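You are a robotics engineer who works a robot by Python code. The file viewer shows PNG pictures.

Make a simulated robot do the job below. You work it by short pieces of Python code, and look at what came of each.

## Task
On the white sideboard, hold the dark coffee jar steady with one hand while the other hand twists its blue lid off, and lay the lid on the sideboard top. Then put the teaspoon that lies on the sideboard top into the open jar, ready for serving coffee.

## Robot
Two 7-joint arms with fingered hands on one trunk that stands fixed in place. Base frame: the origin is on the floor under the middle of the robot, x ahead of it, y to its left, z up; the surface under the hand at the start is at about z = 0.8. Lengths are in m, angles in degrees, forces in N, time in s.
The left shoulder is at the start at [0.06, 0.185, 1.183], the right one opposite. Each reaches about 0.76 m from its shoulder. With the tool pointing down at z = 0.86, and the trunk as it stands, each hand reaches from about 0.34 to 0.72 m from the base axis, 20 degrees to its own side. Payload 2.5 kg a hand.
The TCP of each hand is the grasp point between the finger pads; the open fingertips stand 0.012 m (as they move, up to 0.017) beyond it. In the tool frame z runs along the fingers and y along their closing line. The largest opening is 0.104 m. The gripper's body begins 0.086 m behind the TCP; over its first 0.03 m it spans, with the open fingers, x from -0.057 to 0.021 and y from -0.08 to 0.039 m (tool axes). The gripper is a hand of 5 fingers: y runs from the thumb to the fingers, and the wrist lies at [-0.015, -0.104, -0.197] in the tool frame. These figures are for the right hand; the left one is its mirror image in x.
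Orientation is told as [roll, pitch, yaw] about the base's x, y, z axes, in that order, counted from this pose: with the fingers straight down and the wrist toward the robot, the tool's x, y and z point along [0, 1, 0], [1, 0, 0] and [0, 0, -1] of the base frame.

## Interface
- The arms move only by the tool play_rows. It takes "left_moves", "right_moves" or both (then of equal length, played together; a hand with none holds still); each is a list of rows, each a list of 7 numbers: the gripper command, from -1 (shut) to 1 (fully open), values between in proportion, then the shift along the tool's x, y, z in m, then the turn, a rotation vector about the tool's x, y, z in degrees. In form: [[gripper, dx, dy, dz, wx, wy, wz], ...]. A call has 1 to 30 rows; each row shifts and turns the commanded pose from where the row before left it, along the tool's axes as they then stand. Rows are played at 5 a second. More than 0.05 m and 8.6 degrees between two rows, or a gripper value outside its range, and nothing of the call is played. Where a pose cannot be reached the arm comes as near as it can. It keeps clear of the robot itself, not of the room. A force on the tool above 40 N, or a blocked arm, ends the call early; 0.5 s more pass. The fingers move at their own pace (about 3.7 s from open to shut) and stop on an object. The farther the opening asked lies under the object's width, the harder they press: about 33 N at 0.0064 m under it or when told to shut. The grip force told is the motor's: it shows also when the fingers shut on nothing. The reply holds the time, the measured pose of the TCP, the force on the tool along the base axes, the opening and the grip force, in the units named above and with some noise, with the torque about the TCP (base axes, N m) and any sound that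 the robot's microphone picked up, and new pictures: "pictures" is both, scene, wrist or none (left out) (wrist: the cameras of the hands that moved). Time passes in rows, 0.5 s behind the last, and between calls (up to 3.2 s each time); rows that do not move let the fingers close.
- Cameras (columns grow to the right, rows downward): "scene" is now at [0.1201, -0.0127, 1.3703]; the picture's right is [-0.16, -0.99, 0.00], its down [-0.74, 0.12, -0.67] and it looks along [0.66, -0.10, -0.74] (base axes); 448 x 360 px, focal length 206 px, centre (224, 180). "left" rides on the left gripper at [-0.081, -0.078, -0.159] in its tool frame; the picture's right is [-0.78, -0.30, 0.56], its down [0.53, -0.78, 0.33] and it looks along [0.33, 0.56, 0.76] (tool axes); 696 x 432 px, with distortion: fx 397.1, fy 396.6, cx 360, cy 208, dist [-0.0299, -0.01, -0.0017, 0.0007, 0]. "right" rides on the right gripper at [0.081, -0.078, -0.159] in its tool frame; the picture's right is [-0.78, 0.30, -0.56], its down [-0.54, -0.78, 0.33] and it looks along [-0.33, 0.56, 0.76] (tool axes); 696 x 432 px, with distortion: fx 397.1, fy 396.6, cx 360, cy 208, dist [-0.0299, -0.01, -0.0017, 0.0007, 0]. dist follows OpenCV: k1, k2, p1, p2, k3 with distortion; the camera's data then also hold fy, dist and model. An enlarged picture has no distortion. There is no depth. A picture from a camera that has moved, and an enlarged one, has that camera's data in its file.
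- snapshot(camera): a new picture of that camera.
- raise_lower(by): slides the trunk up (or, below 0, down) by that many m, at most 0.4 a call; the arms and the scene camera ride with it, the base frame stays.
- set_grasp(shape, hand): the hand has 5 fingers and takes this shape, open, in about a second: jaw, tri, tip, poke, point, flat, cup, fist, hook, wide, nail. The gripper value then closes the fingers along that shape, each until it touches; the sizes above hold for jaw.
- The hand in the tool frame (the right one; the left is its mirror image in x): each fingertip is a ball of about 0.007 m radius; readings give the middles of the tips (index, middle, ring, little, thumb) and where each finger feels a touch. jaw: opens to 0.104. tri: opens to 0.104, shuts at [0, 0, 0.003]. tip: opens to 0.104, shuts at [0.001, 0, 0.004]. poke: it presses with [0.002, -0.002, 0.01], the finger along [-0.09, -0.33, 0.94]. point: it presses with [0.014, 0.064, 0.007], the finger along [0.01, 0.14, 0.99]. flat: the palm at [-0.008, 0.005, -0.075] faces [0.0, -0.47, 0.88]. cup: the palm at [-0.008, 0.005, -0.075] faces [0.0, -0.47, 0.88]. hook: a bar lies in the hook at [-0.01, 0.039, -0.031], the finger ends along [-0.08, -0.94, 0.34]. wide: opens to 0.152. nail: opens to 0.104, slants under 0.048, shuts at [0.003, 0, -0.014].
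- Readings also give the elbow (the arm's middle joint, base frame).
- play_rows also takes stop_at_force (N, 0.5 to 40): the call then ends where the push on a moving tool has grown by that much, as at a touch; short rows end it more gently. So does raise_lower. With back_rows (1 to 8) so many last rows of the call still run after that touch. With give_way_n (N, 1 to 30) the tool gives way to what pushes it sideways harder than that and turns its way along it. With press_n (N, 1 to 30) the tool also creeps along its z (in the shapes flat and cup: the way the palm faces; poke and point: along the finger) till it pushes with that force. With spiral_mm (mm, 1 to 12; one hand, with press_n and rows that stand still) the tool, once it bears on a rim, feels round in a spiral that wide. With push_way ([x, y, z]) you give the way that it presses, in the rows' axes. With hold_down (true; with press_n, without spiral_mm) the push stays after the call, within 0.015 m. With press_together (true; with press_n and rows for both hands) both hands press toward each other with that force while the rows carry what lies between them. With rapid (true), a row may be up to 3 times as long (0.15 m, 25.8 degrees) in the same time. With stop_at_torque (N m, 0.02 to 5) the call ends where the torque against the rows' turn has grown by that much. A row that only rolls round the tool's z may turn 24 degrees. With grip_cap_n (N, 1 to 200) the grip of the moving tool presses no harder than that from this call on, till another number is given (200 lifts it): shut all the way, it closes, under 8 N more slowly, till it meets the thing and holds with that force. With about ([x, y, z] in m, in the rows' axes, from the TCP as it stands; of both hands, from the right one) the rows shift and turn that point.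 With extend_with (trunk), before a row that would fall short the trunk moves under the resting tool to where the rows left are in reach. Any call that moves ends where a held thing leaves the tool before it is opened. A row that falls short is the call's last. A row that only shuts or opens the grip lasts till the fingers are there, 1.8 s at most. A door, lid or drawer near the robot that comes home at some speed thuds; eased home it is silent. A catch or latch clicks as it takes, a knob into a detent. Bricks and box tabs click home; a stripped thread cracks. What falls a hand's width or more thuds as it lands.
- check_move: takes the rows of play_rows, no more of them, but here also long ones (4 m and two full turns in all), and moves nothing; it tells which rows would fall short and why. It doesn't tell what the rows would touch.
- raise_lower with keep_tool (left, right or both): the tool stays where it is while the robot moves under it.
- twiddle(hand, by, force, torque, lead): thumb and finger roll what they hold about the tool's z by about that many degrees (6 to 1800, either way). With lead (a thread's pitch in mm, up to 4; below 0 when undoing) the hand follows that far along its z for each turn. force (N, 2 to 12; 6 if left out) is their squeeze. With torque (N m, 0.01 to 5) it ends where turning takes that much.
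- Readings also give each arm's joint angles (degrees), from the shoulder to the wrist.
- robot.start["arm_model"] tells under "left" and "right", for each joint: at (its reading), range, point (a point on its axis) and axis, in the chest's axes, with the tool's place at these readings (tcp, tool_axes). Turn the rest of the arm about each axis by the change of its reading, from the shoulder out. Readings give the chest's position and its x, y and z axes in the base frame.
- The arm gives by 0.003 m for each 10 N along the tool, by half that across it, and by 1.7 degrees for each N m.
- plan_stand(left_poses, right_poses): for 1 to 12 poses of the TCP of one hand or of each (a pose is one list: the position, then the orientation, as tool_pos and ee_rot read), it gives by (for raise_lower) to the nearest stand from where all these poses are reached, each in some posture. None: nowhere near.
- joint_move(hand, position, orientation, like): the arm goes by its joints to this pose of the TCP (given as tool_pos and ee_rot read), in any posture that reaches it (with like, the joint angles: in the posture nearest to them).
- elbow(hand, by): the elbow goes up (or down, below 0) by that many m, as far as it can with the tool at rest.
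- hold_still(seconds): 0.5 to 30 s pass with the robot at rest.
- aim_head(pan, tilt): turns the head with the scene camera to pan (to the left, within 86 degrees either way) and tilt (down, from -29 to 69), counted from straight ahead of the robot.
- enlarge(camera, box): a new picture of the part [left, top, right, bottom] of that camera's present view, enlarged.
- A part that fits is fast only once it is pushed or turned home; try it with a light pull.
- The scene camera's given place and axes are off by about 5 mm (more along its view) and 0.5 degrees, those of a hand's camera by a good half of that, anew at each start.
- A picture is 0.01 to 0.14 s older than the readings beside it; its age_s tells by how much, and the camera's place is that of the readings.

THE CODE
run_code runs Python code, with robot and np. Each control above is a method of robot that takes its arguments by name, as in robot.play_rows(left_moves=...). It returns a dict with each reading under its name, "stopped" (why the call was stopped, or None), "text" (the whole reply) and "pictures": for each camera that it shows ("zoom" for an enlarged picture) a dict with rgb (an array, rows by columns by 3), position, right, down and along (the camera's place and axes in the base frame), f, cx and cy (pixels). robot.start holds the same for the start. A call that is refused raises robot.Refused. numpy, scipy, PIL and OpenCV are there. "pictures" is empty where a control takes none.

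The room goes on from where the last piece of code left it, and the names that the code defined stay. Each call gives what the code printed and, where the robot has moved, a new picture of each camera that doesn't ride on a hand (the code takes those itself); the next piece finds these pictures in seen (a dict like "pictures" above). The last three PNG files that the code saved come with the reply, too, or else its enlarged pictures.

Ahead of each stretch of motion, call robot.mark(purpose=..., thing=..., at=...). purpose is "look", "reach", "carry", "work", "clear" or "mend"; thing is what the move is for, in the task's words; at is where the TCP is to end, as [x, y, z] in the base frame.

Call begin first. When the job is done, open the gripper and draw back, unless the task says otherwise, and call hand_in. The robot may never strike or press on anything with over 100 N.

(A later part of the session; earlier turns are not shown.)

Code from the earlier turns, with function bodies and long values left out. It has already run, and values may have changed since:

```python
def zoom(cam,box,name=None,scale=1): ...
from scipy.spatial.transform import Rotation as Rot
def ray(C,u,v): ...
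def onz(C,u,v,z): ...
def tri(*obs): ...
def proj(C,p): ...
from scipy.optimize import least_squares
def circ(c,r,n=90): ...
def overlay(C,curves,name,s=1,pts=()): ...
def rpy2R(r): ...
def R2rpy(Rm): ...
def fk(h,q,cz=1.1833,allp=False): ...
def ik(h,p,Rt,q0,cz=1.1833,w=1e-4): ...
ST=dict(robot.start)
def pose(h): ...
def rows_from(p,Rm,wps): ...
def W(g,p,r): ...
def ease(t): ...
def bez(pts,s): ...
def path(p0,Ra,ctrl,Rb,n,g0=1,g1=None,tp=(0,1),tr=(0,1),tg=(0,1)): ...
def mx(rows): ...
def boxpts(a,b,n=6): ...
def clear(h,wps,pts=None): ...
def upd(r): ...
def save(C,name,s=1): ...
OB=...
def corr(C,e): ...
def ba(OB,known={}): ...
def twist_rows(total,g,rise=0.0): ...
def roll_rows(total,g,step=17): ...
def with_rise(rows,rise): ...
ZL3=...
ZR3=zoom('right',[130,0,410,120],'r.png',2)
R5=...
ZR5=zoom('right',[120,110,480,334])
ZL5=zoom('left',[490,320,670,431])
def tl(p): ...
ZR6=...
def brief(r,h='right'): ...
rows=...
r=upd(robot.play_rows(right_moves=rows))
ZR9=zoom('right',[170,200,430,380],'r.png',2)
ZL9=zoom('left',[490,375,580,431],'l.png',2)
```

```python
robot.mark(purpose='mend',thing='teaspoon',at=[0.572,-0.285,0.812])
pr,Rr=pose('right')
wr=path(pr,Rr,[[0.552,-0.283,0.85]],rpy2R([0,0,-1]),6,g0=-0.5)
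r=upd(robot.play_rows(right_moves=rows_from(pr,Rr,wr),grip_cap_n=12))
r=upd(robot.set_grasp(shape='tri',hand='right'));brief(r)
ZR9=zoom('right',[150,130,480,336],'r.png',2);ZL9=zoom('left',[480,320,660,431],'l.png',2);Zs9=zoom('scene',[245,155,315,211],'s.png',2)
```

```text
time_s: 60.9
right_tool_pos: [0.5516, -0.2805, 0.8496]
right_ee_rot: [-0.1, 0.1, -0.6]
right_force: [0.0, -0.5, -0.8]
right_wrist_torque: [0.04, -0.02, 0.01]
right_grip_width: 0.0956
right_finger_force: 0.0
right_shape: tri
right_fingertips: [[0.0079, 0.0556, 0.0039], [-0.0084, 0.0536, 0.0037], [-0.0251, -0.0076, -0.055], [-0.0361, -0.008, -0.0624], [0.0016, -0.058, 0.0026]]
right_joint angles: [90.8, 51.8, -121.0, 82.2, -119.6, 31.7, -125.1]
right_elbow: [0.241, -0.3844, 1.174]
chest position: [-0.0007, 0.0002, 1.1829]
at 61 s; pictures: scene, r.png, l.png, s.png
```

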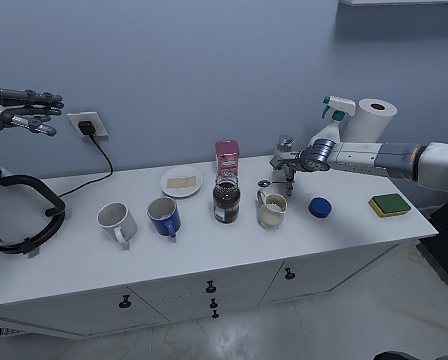

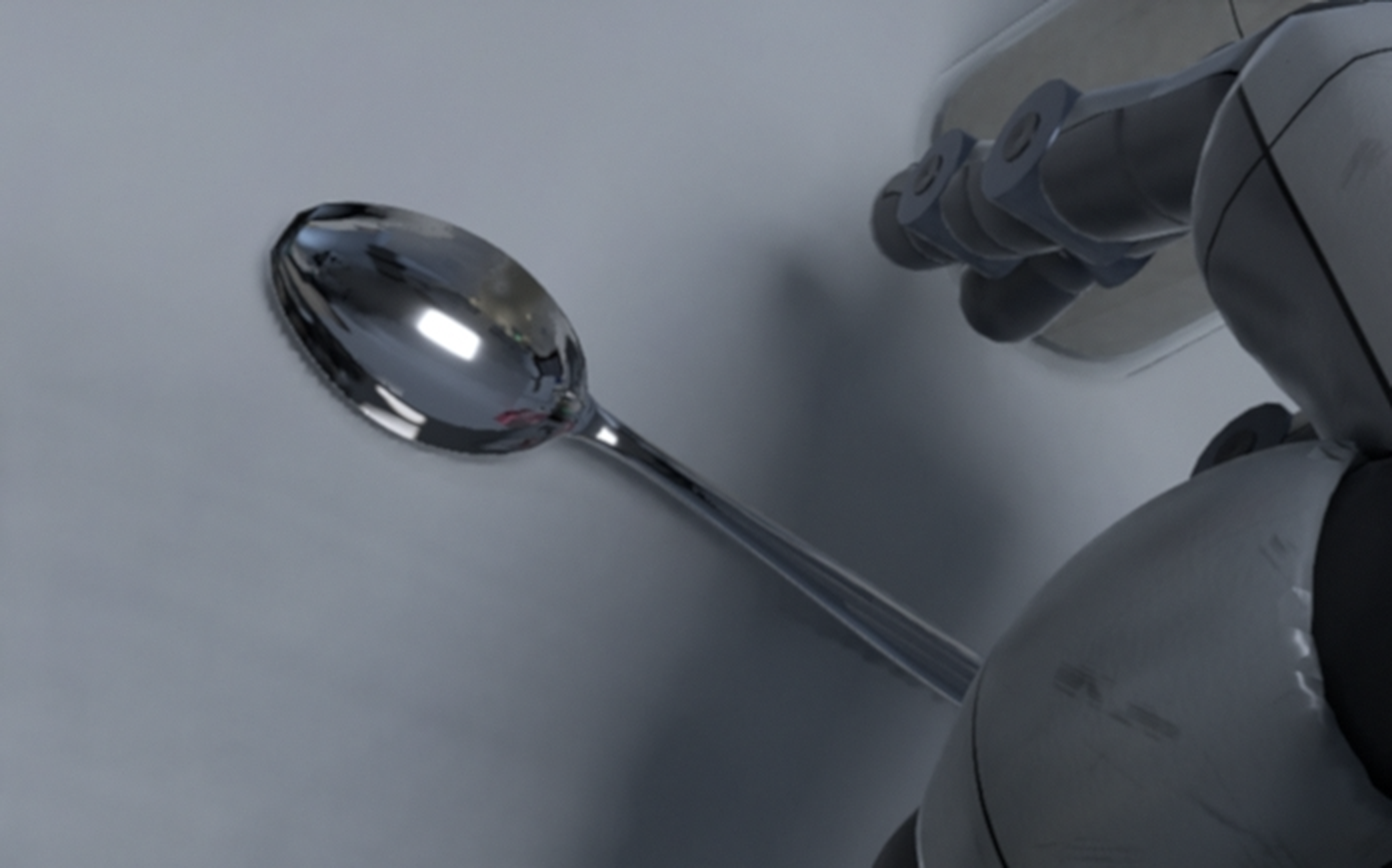

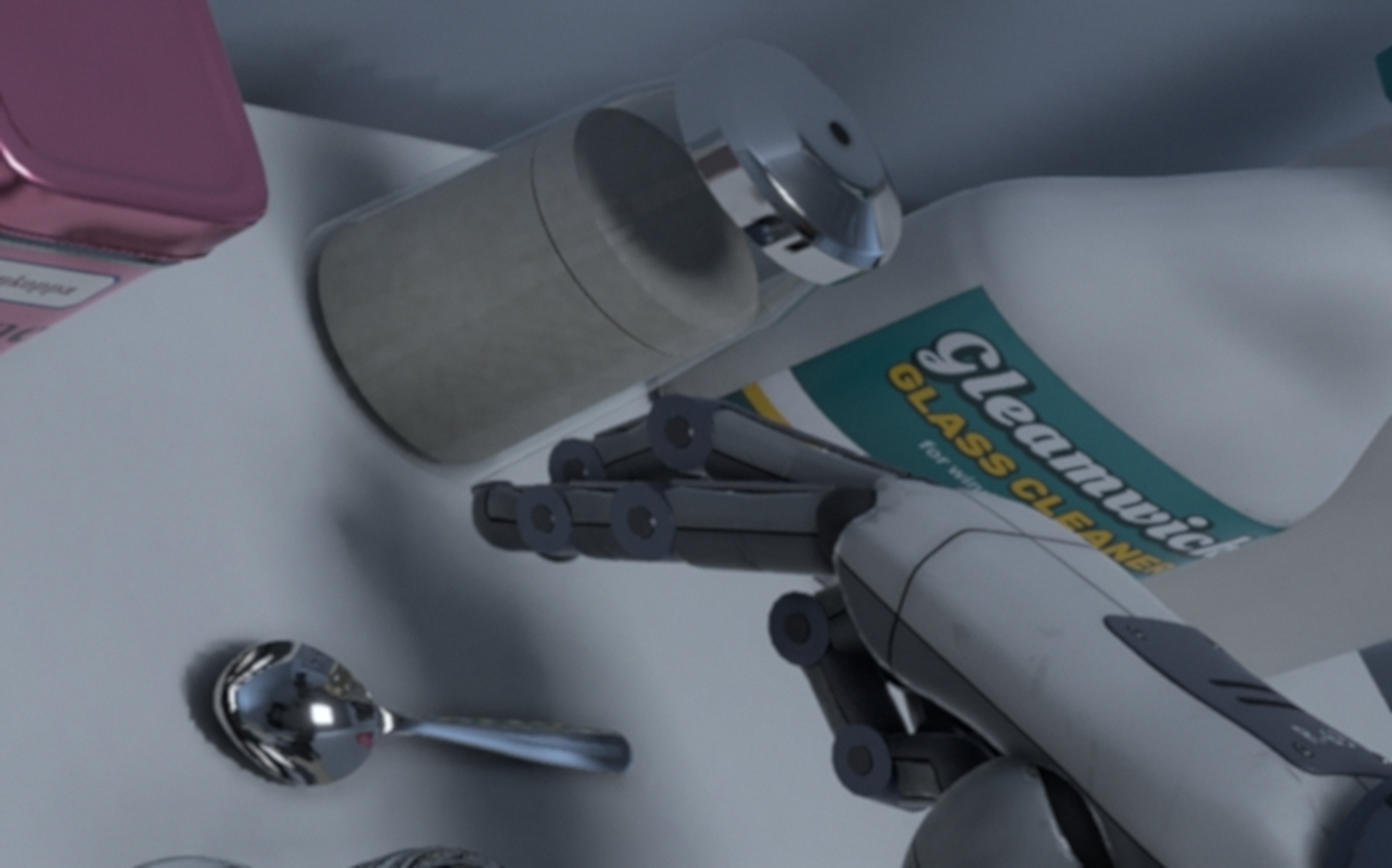

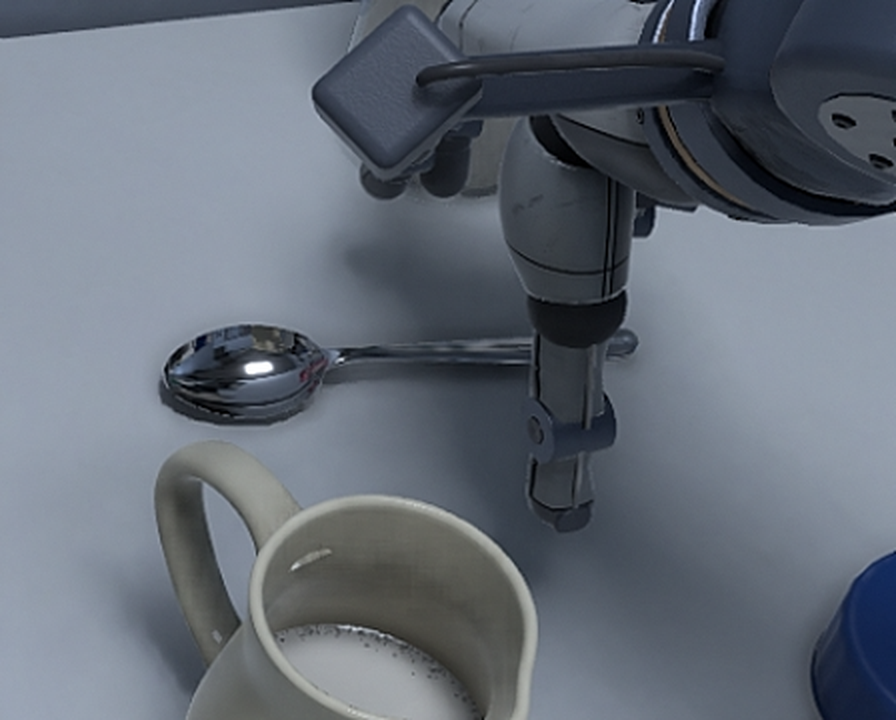

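```python
OB['send']+= [('r',ZR5,986/2,688/2),('l',ZL5,484/2,700/2)]
OB['stip']+= [('r',ZR5,104/2,97/2),('l',ZL5,92/2,705/2),('r',ZR6,120/2,60/2)]
OB['sneck']+=[('r',ZR5,462/2,315/2),('l',ZL5,256/2,706/2),('r',ZR6,540/2,325/2)]
OB['stip']=[o for o in OB['stip'] if o[1] is not ZL3]
OB['shk'].append(('l',ZL5,760/2,129/2));OB['shk'].append(('r',R5,606,66))
OB['e2']=[('s',Zs9,638/2,343/2),('l',ZL9,631/2,753/2)]
OB['n2']=[('s',Zs9,338/2,357/2),('l',ZL9,383/2,720/2),('r',ZR9,590/2,420/2)]
OB['t2']=[('s',Zs9,165/2,375/2),('l',ZL9,215/2,697/2),('r',ZR9,285/2,228/2)]
E,PT=ba(OB)
def profile(C,a,b,uvs):
    axx=b-a;n=np.cross(axx,[0,0,1]);n/=np.linalg.norm(n)
    for u_,v_ in uvs:
        o,d=ray(C,u_/2,v_/2);p=o+d*((a-o)@n)/(d@n);print(p,round(np.linalg.norm((p-a)[:2]),4))
profile(corr(ZR3,E['r']),PT['send'],PT['stip'],((350,120),(450,188),(550,258),(650,336),(750,408),(850,475),(930,518)))
print();profile(corr(ZR9,E['r']),PT['e2'],PT['n2'],((650,458),(750,530),(850,603),(950,672)))
ax2=PT['n2']-PT['e2'];print(np.degrees(np.arctan2(-ax2[0],ax2[1])))
```

```text
cost 15.353416644793514 {'s': array([-0.0012,  0.0002,  0.005 , -0.0023, -0.0003, -0.0045]), 'l': array([-0.0013,  0.0014,  0.0011, -0.006 , -0.0027, -0.    ]), 'r': array([ 0.0024,  0.0021, -0.001 , -0.0034, -0.003 , -0.0004])}
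lid [ 0.4823 -0.075   0.9627] [0.0009 0.0007 0.0019]
send [ 0.5871 -0.3296  0.7996] [0.0008 0.0008 0.0021]
stip [ 0.5728 -0.1901  0.8075] [0.0007 0.0006 0.0022]
sneck [ 0.5765 -0.2372  0.8113] [0.0007 0.0006 0.0021]
t1 [0.6532 0.0089 0.8067] [0.0025 0.0014 0.0048]
t3 [0.6078 0.1146 0.8116] [0.0024 0.0021 0.0056]
tin [ 0.6705 -0.1104  0.913 ] [0.0035 0.0015 0.0037]
shk [ 0.6687 -0.3196  0.9319] [0.0027 0.0022 0.0028]
mouth [ 0.4805 -0.0766  0.9587] [0.0026 0.0011 0.0022]
e2 [ 0.5759 -0.3469  0.8003] [0.0015 0.0022 0.003 ]
n2 [ 0.5761 -0.255   0.809 ] [0.0012 0.0012 0.0027]
t2 [ 0.5787 -0.2071  0.8063] [0.0011 0.001  0.0025]
[ 0.5783 -0.2437  0.8107] 0.0863
[ 0.5796 -0.2557  0.8092] 0.0743
[ 0.5809 -0.2685  0.8074] 0.0614
[ 0.5823 -0.2825  0.8042] 0.0473
[ 0.5838 -0.2973  0.8017] 0.0325
[ 0.5854 -0.3127  0.7998] 0.0169
[ 0.5867 -0.3249  0.8   ] 0.0047

[ 0.5761 -0.2645  0.8085] 0.0825
[ 0.576  -0.2838  0.8053] 0.0632
[ 0.576  -0.3049  0.8016] 0.0421
[ 0.576  -0.3269  0.7988] 0.0201
-0.08178755705042293
at 61 s; pictures: none, as the robot has not moved
```

```python
pr,Rr=pose('right');RS=rpy2R([0,0,-0.5]);GS=np.array([0.5754,-0.285,0.818])
g=-0.6
wr=path(pr,Rr,[GS+[0,0,0.02],GS],RS,15,g0=g,tp=(0.15,1))
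rr=rows_from(pr,Rr,wr)
robot.mark(purpose='mend',thing='teaspoon',at=[0.5754,-0.285,0.812])
r=upd(robot.play_rows(right_moves=rr));print(r['stopped'],r['right_tool_pos'],r['right_force'],r['right_grip_width'],r['right_fingertips'])
if not r['stopped']:
    r=upd(robot.play_rows(right_moves=[[g,0,0,0,0,0,0]]*5,press_n=2.5));brief(r)
ZR10=zoom('right',[150,130,480,336],'r.png',2);ZL10=zoom('left',[490,360,604,431],'l.png',2)
```

```text
None [0.576, -0.2881, 0.8187] [0.6, 0.4, -0.3] 0.0214 [[0.0094, 0.0167, 0.0034], [-0.0095, 0.0178, 0.0033], [-0.0251, -0.0076, -0.055], [-0.0369, -0.0081, -0.0618], [0.0, -0.0189, 0.003]]
time_s: 67.2
right_tool_pos: [0.5768, -0.286, 0.8129]
right_ee_rot: [0.0, 0.0, -0.6]
right_force: [0.9, -0.8, 0.1]
right_mean force: [-0.03, 0.01, 0.01]
right_wrist_torque: [0.01, -0.01, -0.03]
right_grip_width: 0.0214
right_finger_force: 0.0
right_shape: tri
right_fingertips: [[0.0094, 0.0167, 0.0034], [-0.0095, 0.0178, 0.0033], [-0.0251, -0.0076, -0.055], [-0.0369, -0.0081, -0.0618], [0.0, -0.0189, 0.003]]
right_joint angles: [84.2, 44.6, -120.8, 68.3, -113.1, 25.1, -131.2]
right_elbow: [0.2619, -0.3618, 1.1516]
right joints allow a turn about the tool's z of: [80.0, 0.0]
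chest position: [-0.0007, 0.0002, 1.1829]
at 67 s; pictures: scene, r.png, l.png
```

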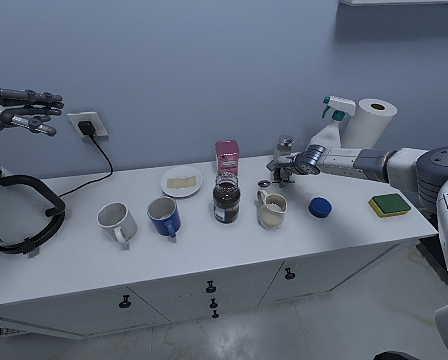

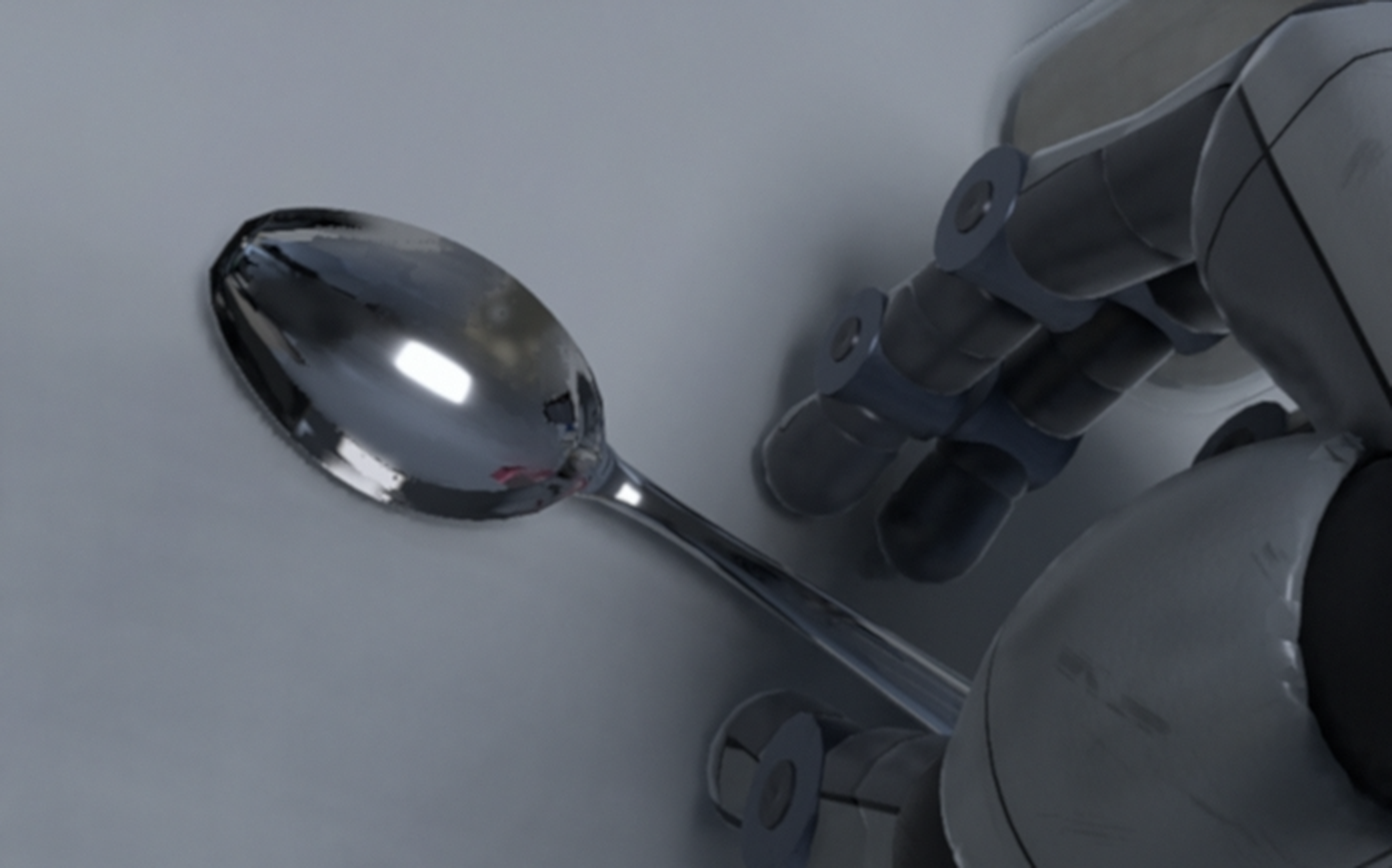

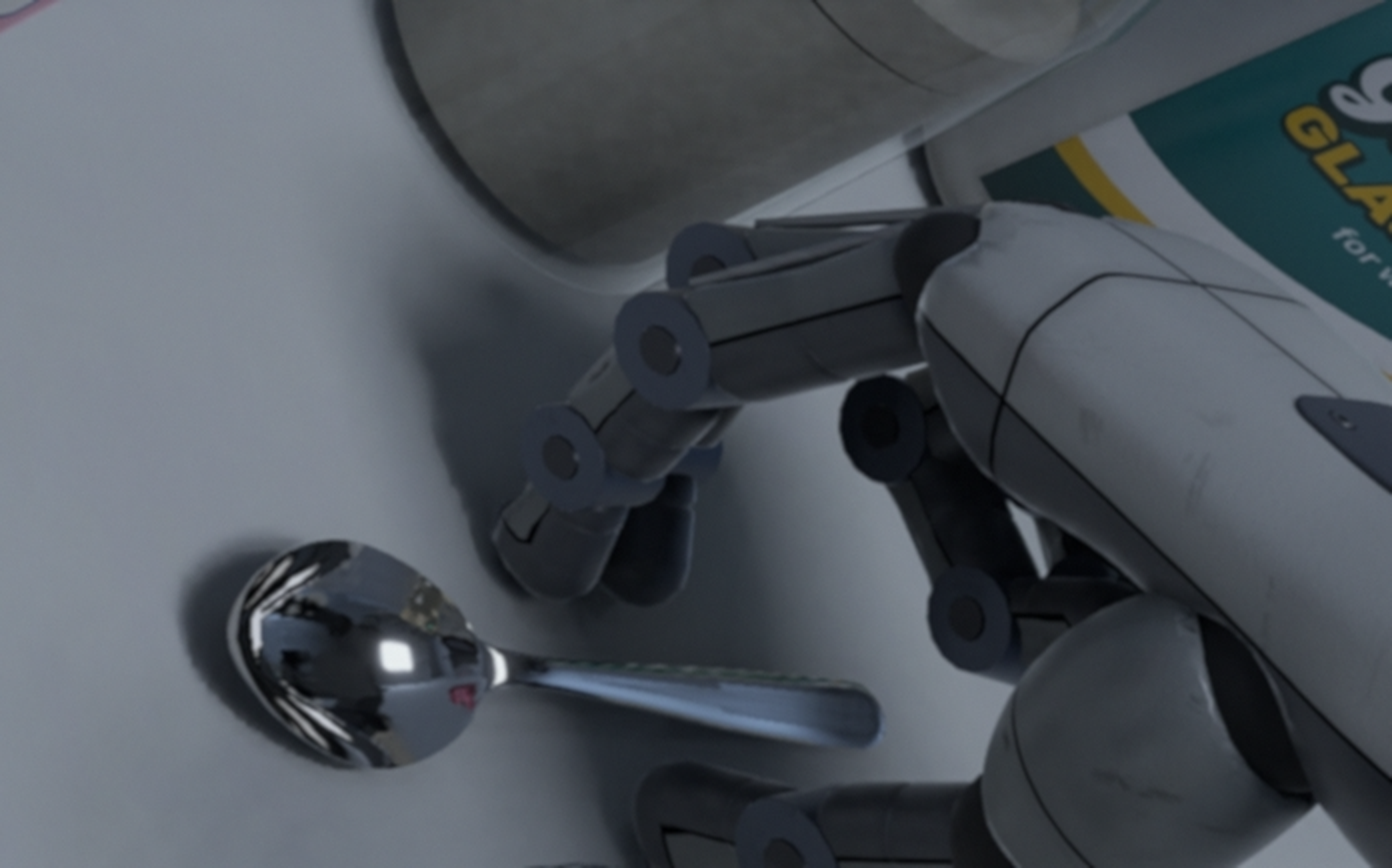

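```python
r=upd(robot.play_rows(right_moves=[[g,0.0025,-0.0005,0,0,0,0]]+[[g,0,0,0,0,0,0]]*3,press_n=2.5));print(r['right_tool_pos'],r['right_force'],r.get('right_mean force'),r.get('right_touch'))
if r.get('right_touch'):
    r=upd(robot.play_rows(right_moves=[[-1,0,0,0,0,0,0]]*4,press_n=2.5,grip_cap_n=10));brief(r)
ZR11=zoom('right',[150,130,480,336],'r.png',2);ZL11=zoom('left',[490,360,604,431],'l.png',2)
```

```text
[0.5762, -0.2849, 0.8121] [-0.2, -0.1, 4.4] [-0.51, -0.64, 2.71] [[0.0121, 0.017, 0.0117], None, None, None, [0.0033, -0.0212, 0.0119]]
time_s: 70.7
right_tool_pos: [0.5771, -0.2843, 0.8109]
right_ee_rot: [0.0, -0.1, -0.6]
right_force: [-0.4, -1.3, 3.1]
right_mean force: [-0.09, -0.25, 1.22]
right_wrist_torque: [0.04, -0.01, -0.01]
right_grip_width: 0.0
right_finger_force: 10.1
right_shape: tri
right_fingertips: [[0.0092, 0.0033, 0.0035], [-0.0089, 0.0045, 0.0022], [-0.0257, -0.0057, -0.0652], [-0.0376, -0.0064, -0.0698], [0.0003, -0.004, 0.0013]]
right_joint angles: [83.7, 44.3, -120.6, 68.2, -114.2, 25.0, -130.1]
right_elbow: [0.2647, -0.3617, 1.1535]
right joints allow a turn about the tool's z of: [80.0, 0.0]
chest position: [-0.001, 0.0003, 1.183]
at 71 s; pictures: scene, r.png, l.png
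```

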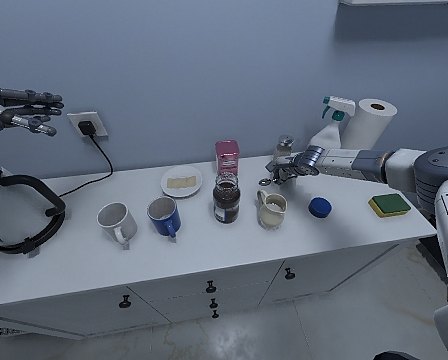

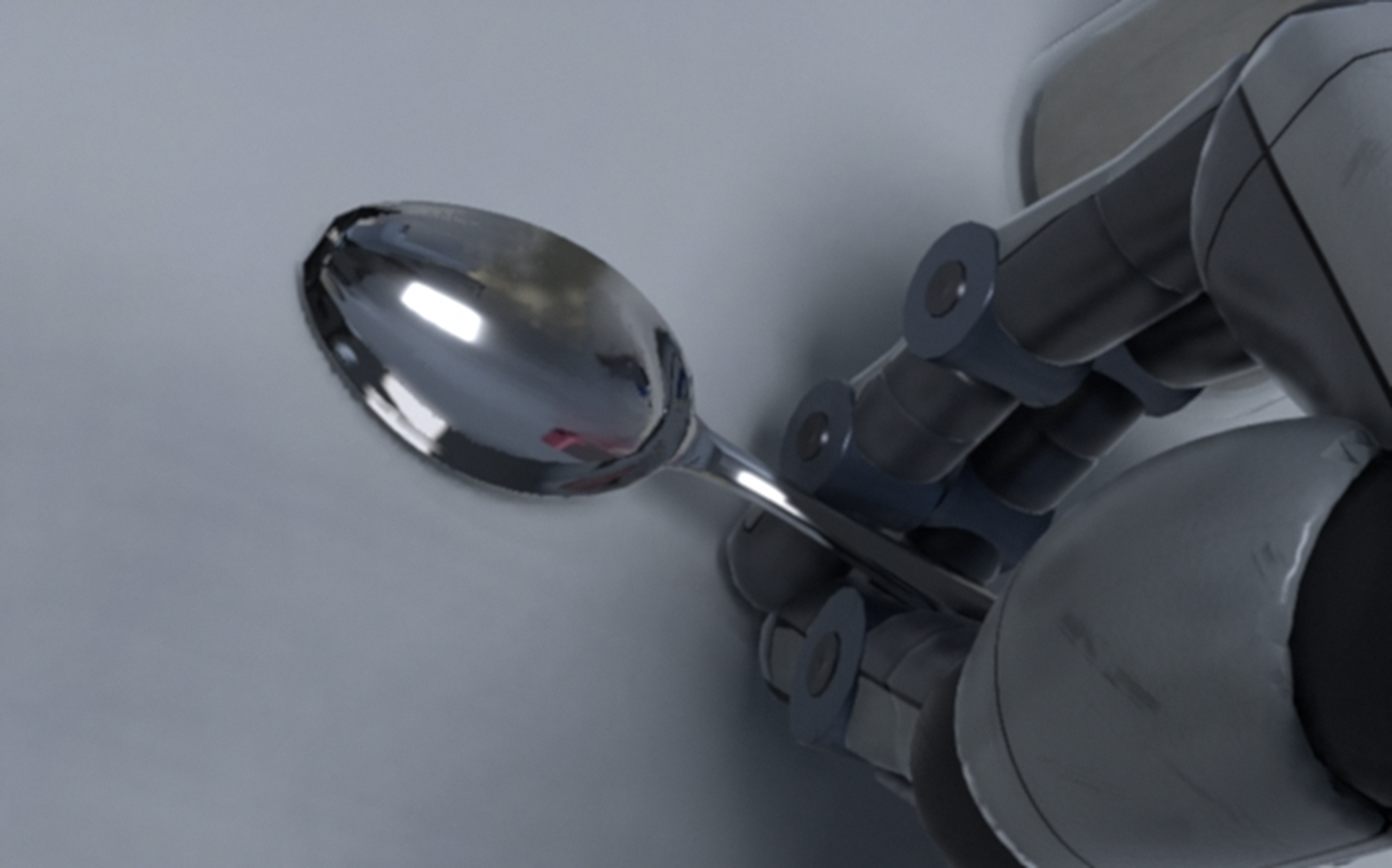

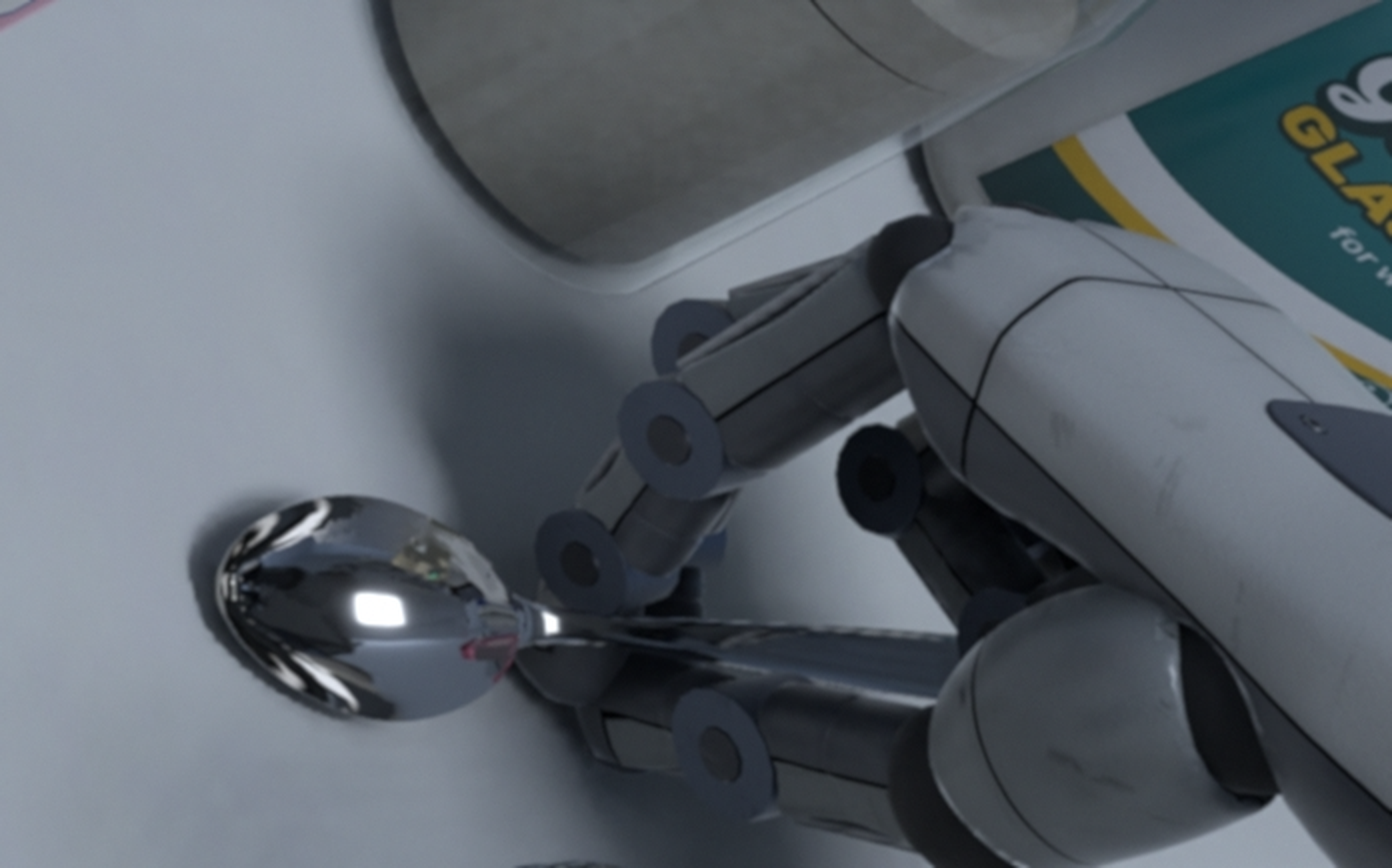

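```python
r=upd(robot.hold_still(seconds=0.5));brief(r)
ZR11=zoom('right',[200,150,440,300],'r.png',2);ZL11=zoom('left',[490,360,604,431],'l.png',2);Zs11=zoom('scene',[250,160,306,205],'s.png',2)
```

```text
time_s: 71.2
right_tool_pos: [0.5771, -0.2843, 0.8109]
right_ee_rot: [0.0, -0.1, -0.6]
right_force: [0.5, 0.3, 4.1]
right_mean force: [-0.5, -0.61, 3.5]
right_wrist_torque: [0.01, -0.01, 0.01]
right_grip_width: 0.0004
right_finger_force: 10.4
right_shape: tri
right_fingertips: [[0.0092, 0.0033, 0.0035], [-0.0089, 0.0045, 0.0022], [-0.0255, -0.0051, -0.0655], [-0.0376, -0.0064, -0.0698], [0.0003, -0.004, 0.0013]]
right_joint angles: [83.7, 44.3, -120.6, 68.2, -114.2, 25.0, -130.1]
right_elbow: [0.265, -0.3603, 1.1497]
chest position: [-0.001, 0.0003, 1.183]
at 71 s; pictures: scene, r.png, l.png, s.png
```

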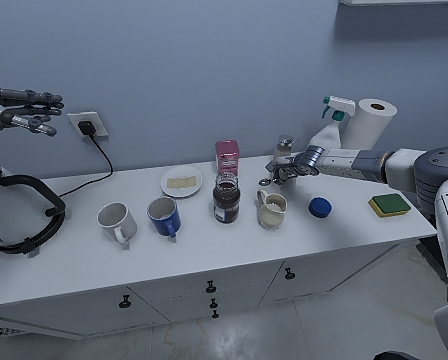

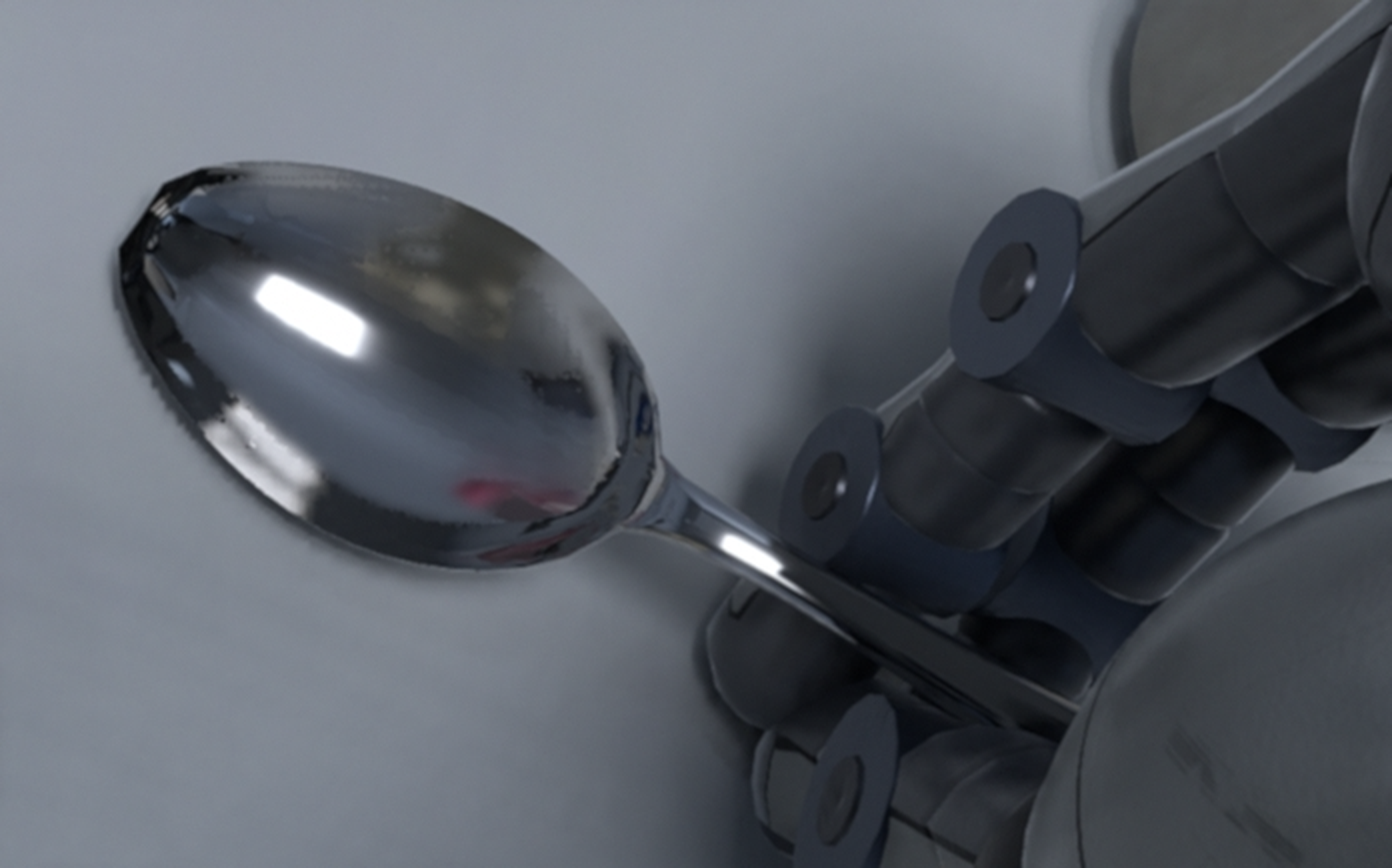

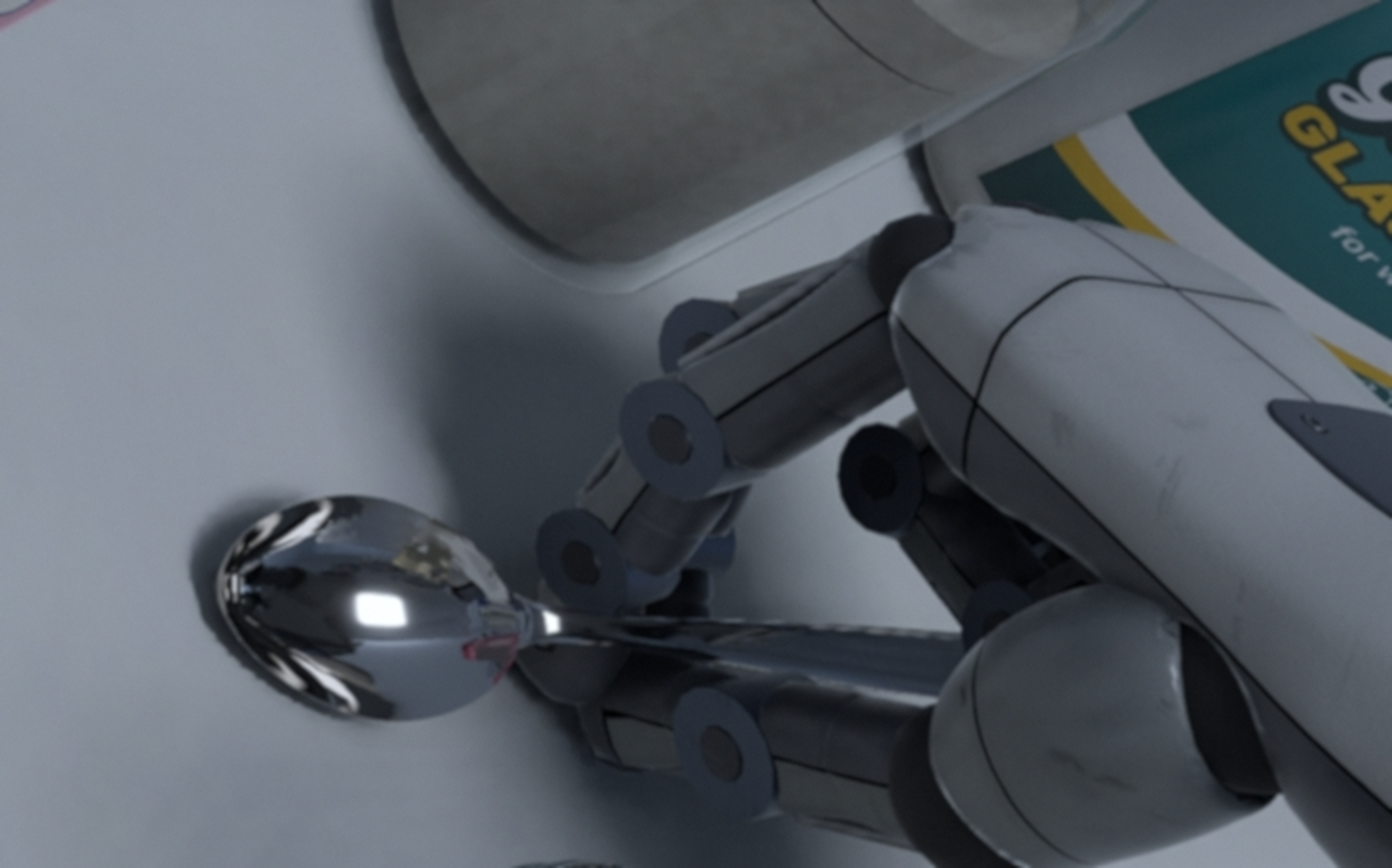

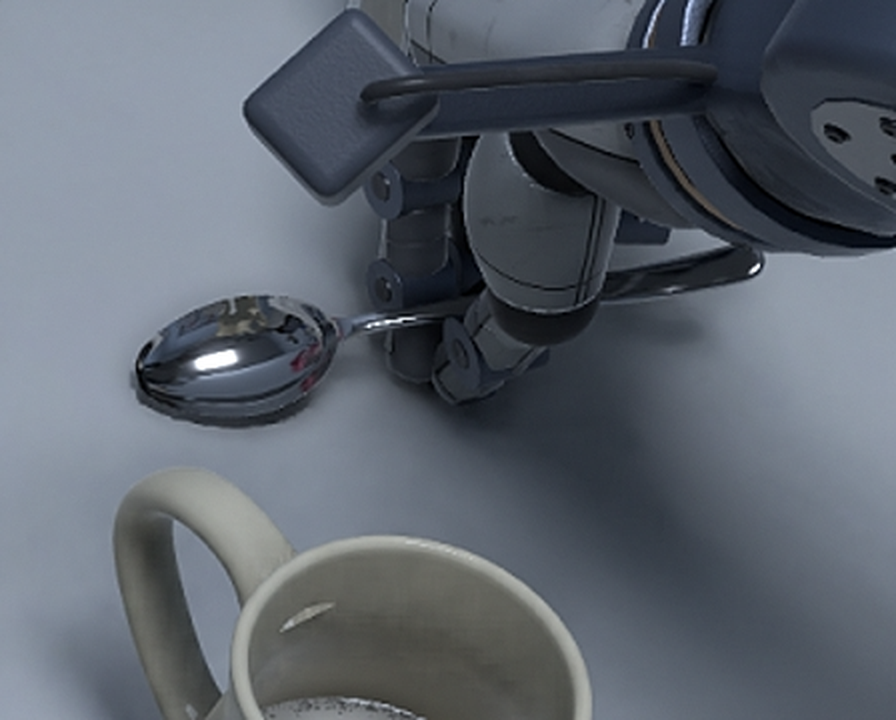

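```python
robot.mark(purpose='mend',thing='teaspoon',at=[0.577,-0.284,0.813])
r=upd(robot.play_rows(right_moves=[[-0.6,0,0,-0.002,0,0,0]]+[[-0.6,0,0,0,0,0,0]]*3,grip_cap_n=4));brief(r)
ZR12=zoom('right',[200,150,440,300],'r.png',2);ZL12=zoom('left',[490,360,604,431],'l.png',2);Zs12=zoom('scene',[250,160,306,205],'s.png',2)
```

```text
time_s: 72.5
right_tool_pos: [0.5762, -0.2825, 0.813]
right_ee_rot: [-0.2, 0.0, -0.8]
right_force: [0.9, -0.5, 2.3]
right_mean force: [-0.38, 0.04, 1.23]
right_wrist_torque: [-0.01, 0.07, -0.02]
right_grip_width: 0.0218
right_finger_force: 0.1
right_shape: tri
right_fingertips: [[0.0083, 0.0196, 0.004], [-0.0094, 0.017, 0.0037], [-0.0248, -0.0072, -0.0558], [-0.0364, -0.0074, -0.0632], [0.0004, -0.0184, 0.0029]]
right_touch: [-, -, -, -, [0.0034, -0.0211, 0.0119]]
right_joint angles: [84.0, 44.4, -120.5, 68.5, -114.1, 25.4, -130.1]
right_elbow: [0.264, -0.3608, 1.152]
right joints allow a turn about the tool's z of: [80.0, 0.0]
chest position: [-0.0009, 0.0003, 1.183]
at 72 s; pictures: scene, r.png, l.png, s.png
```

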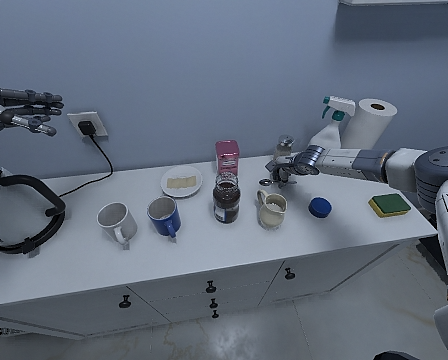

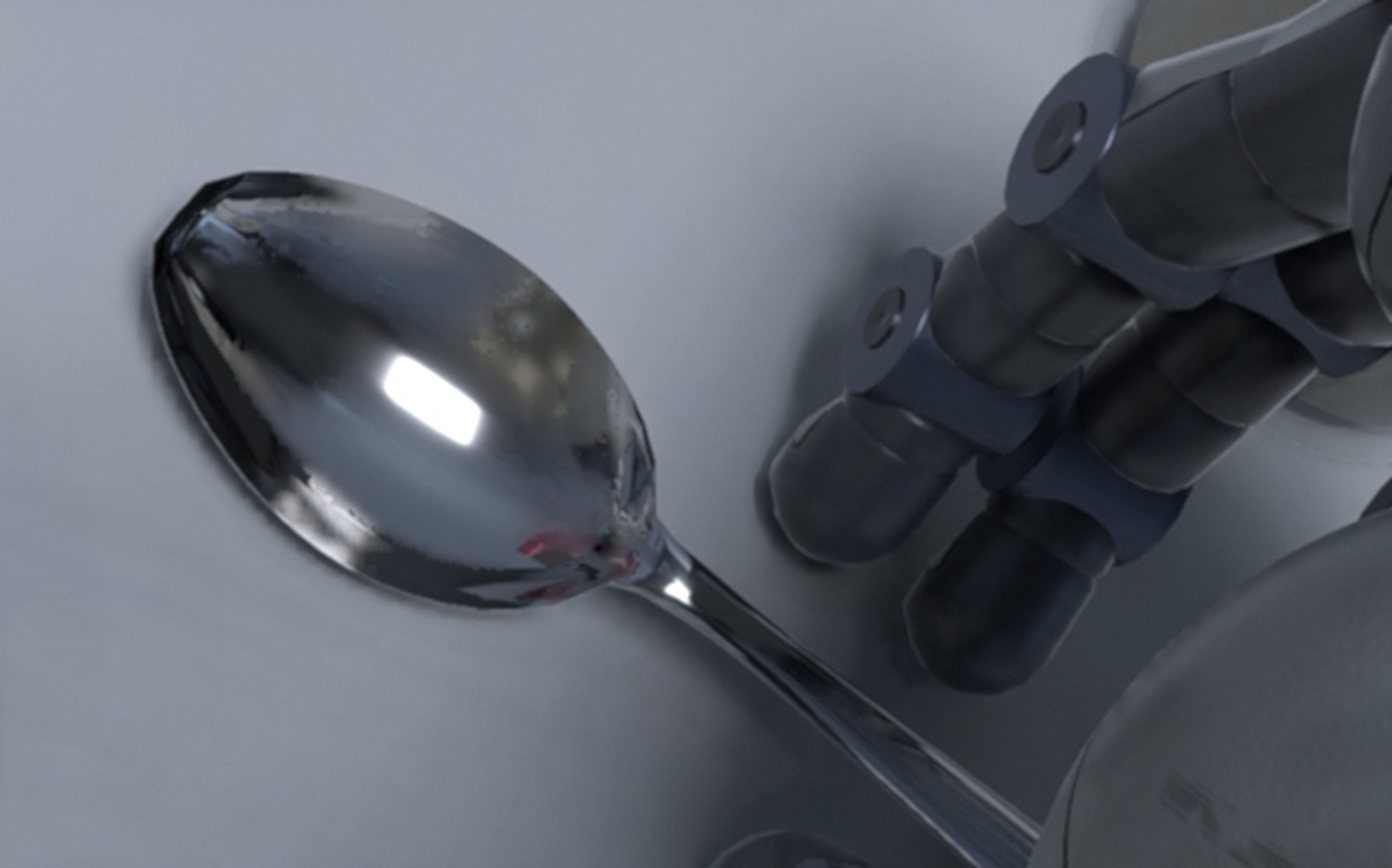

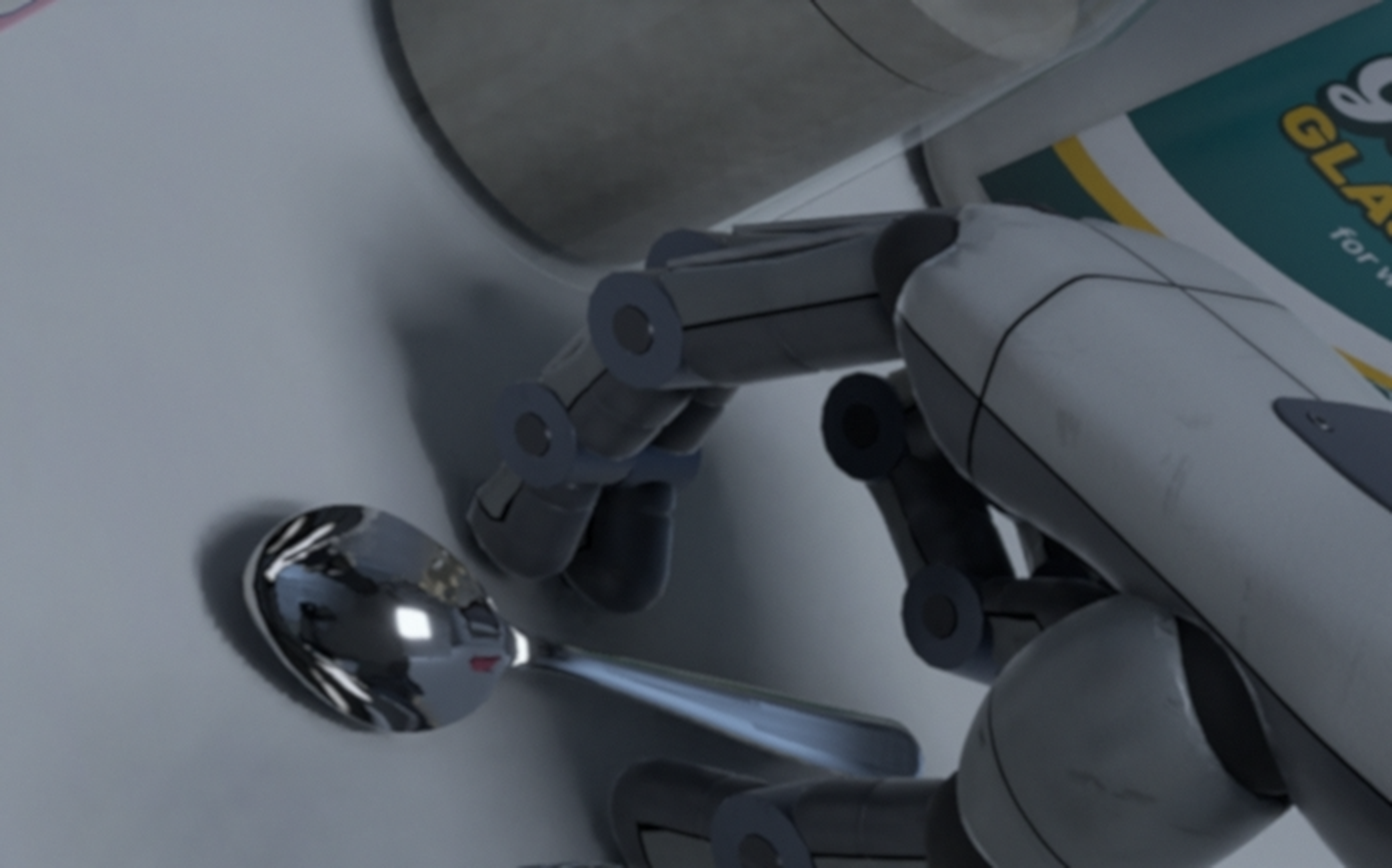

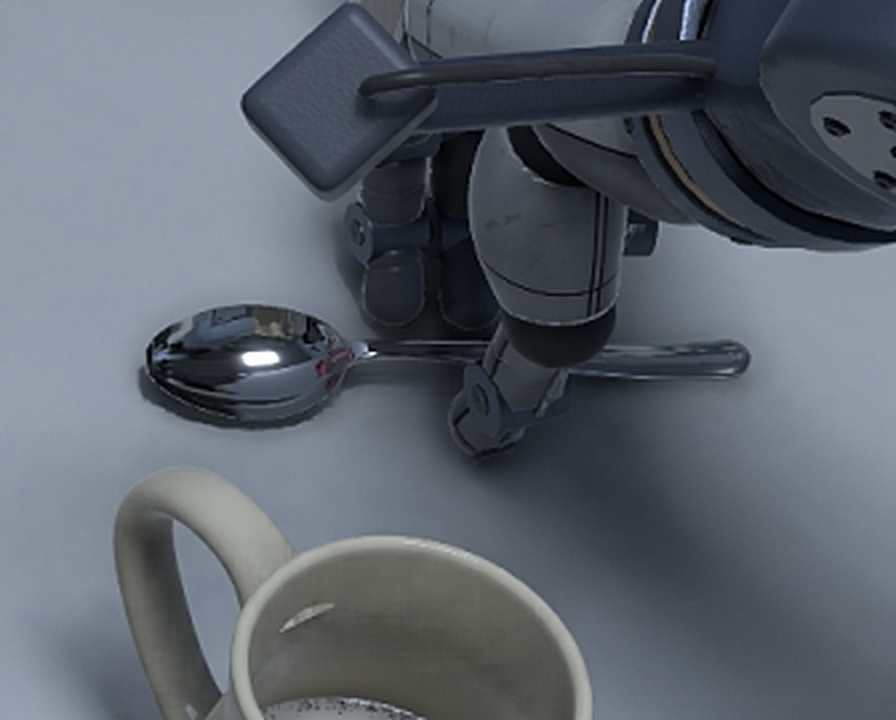

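```python
def fitbowl(obs,x0):
    def f(x):
        c=x[:3];Rm=Rot.from_euler('yxz',x[3:6],degrees=True).as_matrix();res=[]
        for C,uvs in obs:
            for u_,v_ in uvs:
                o,d=ray(C,u_/2,v_/2);n=Rm[:,2];p=Rm.T@(o+d*((c-o)@n)/(d@n)-c)
                res.append((np.hypot(p[0]/(x[6]*(1+x[8]*p[1]/x[7])),p[1]/x[7])-1)*0.017)
        return np.array(res)*1000
    s=least_squares(f,x0,x_scale=[.001]*3+[1]*3+[.001,.001,.05]);print(s.x,np.abs(s.fun).max().round(2));return s.x
cl_=lambda C:corr(C,E['l']);cr_=lambda C:corr(C,E['r']);cs_=lambda C:corr(C,E['s'])
fitbowl([(cl_(ZL5),[(90,700),(110,662),(145,646),(190,652),(225,678),(248,735),(228,772),(190,787),(140,772),(105,740)]),(cr_(ZR5),[(88,120),(122,80),(160,74),(250,95),(340,140),(410,195),(452,255),(430,335),(360,353),(270,340),(180,280),(115,200)])],[0.574,-0.213,0.809,0,0,6,0.014,0.024,0])
fitbowl([(cl_(ZL12),[(245,585),(262,545),(300,514),(345,505),(400,521),(450,553),(490,598),(500,670),(470,710),(430,728),(380,730),(330,712),(285,670),(255,625)]),(cr_(ZR12),[(155,250),(205,183),(250,171),(340,181),(430,213),(520,270),(590,340),(640,420),(655,490),(600,585),(510,609),(400,597),(300,540),(220,450),(170,350)])],[0.582,-0.233,0.809,0,0,-7,0.014,0.024,0])
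e3=tri((cs_(Zs12),751/2,359/2),(cl_(ZL12),920/2,757/2));n3=tri((cs_(Zs12),352/2,352/2),(cl_(ZL12),508/2,643/2),(cr_(ZR12),640/2,558/2));print(e3,n3)
e3,n3=e3[0],n3[0];ax3=n3-e3;print(np.degrees(np.arctan2(-ax3[0],ax3[1])))
profile(cr_(ZR12),e3,n3,((720,618),(800,686),(880,752),(960,820)))
print('index ball',tri((cs_(Zs12),393/2,296/2),(cl_(ZL12),530/2,527/2),(cr_(ZR12),848/2,485/2)),'middle',tri((cl_(ZL12),617/2,560/2),(cr_(ZR12),982/2,615/2)))
pr,Rr=pose('right');print(np.array(ST['right_fingertips'])@Rr.T+pr)
```

```text
[ 0.5741 -0.2126  0.8077 -6.4501 -2.1788  2.645   0.0135  0.0229 -0.0935] 0.86
[  0.5822  -0.2357   0.8078 -34.4689  -0.9574 -12.4508   0.014    0.0227  -0.091 ] 1.82
(array([ 0.5708, -0.3529,  0.8006]), [np.float64(0.0002), np.float64(0.0002)]) (array([ 0.5794, -0.2592,  0.8097]), [np.float64(0.0004), np.float64(0.0004), np.float64(0.0008)])
-5.244045177023738
[ 0.5787 -0.2673  0.8111] 0.086
[ 0.5778 -0.277   0.8095] 0.0763
[ 0.5769 -0.2868  0.8082] 0.0663
[ 0.5759 -0.2974  0.8065] 0.0558
index ball (array([ 0.5968, -0.275 ,  0.8075]), [np.float64(0.0009), np.float64(0.0005), np.float64(0.0013)]) middle (array([ 0.5935, -0.2923,  0.8075]), [np.float64(0.0007), np.float64(0.0007)])
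[[ 0.5959 -0.2745  0.809 ]
 [ 0.5931 -0.2921  0.8093]
 [ 0.5687 -0.307   0.8689]
 [ 0.5683 -0.3186  0.8763]
 [ 0.5578 -0.2819  0.8101]]
at 72 s; pictures: none, as the robot has not moved
```

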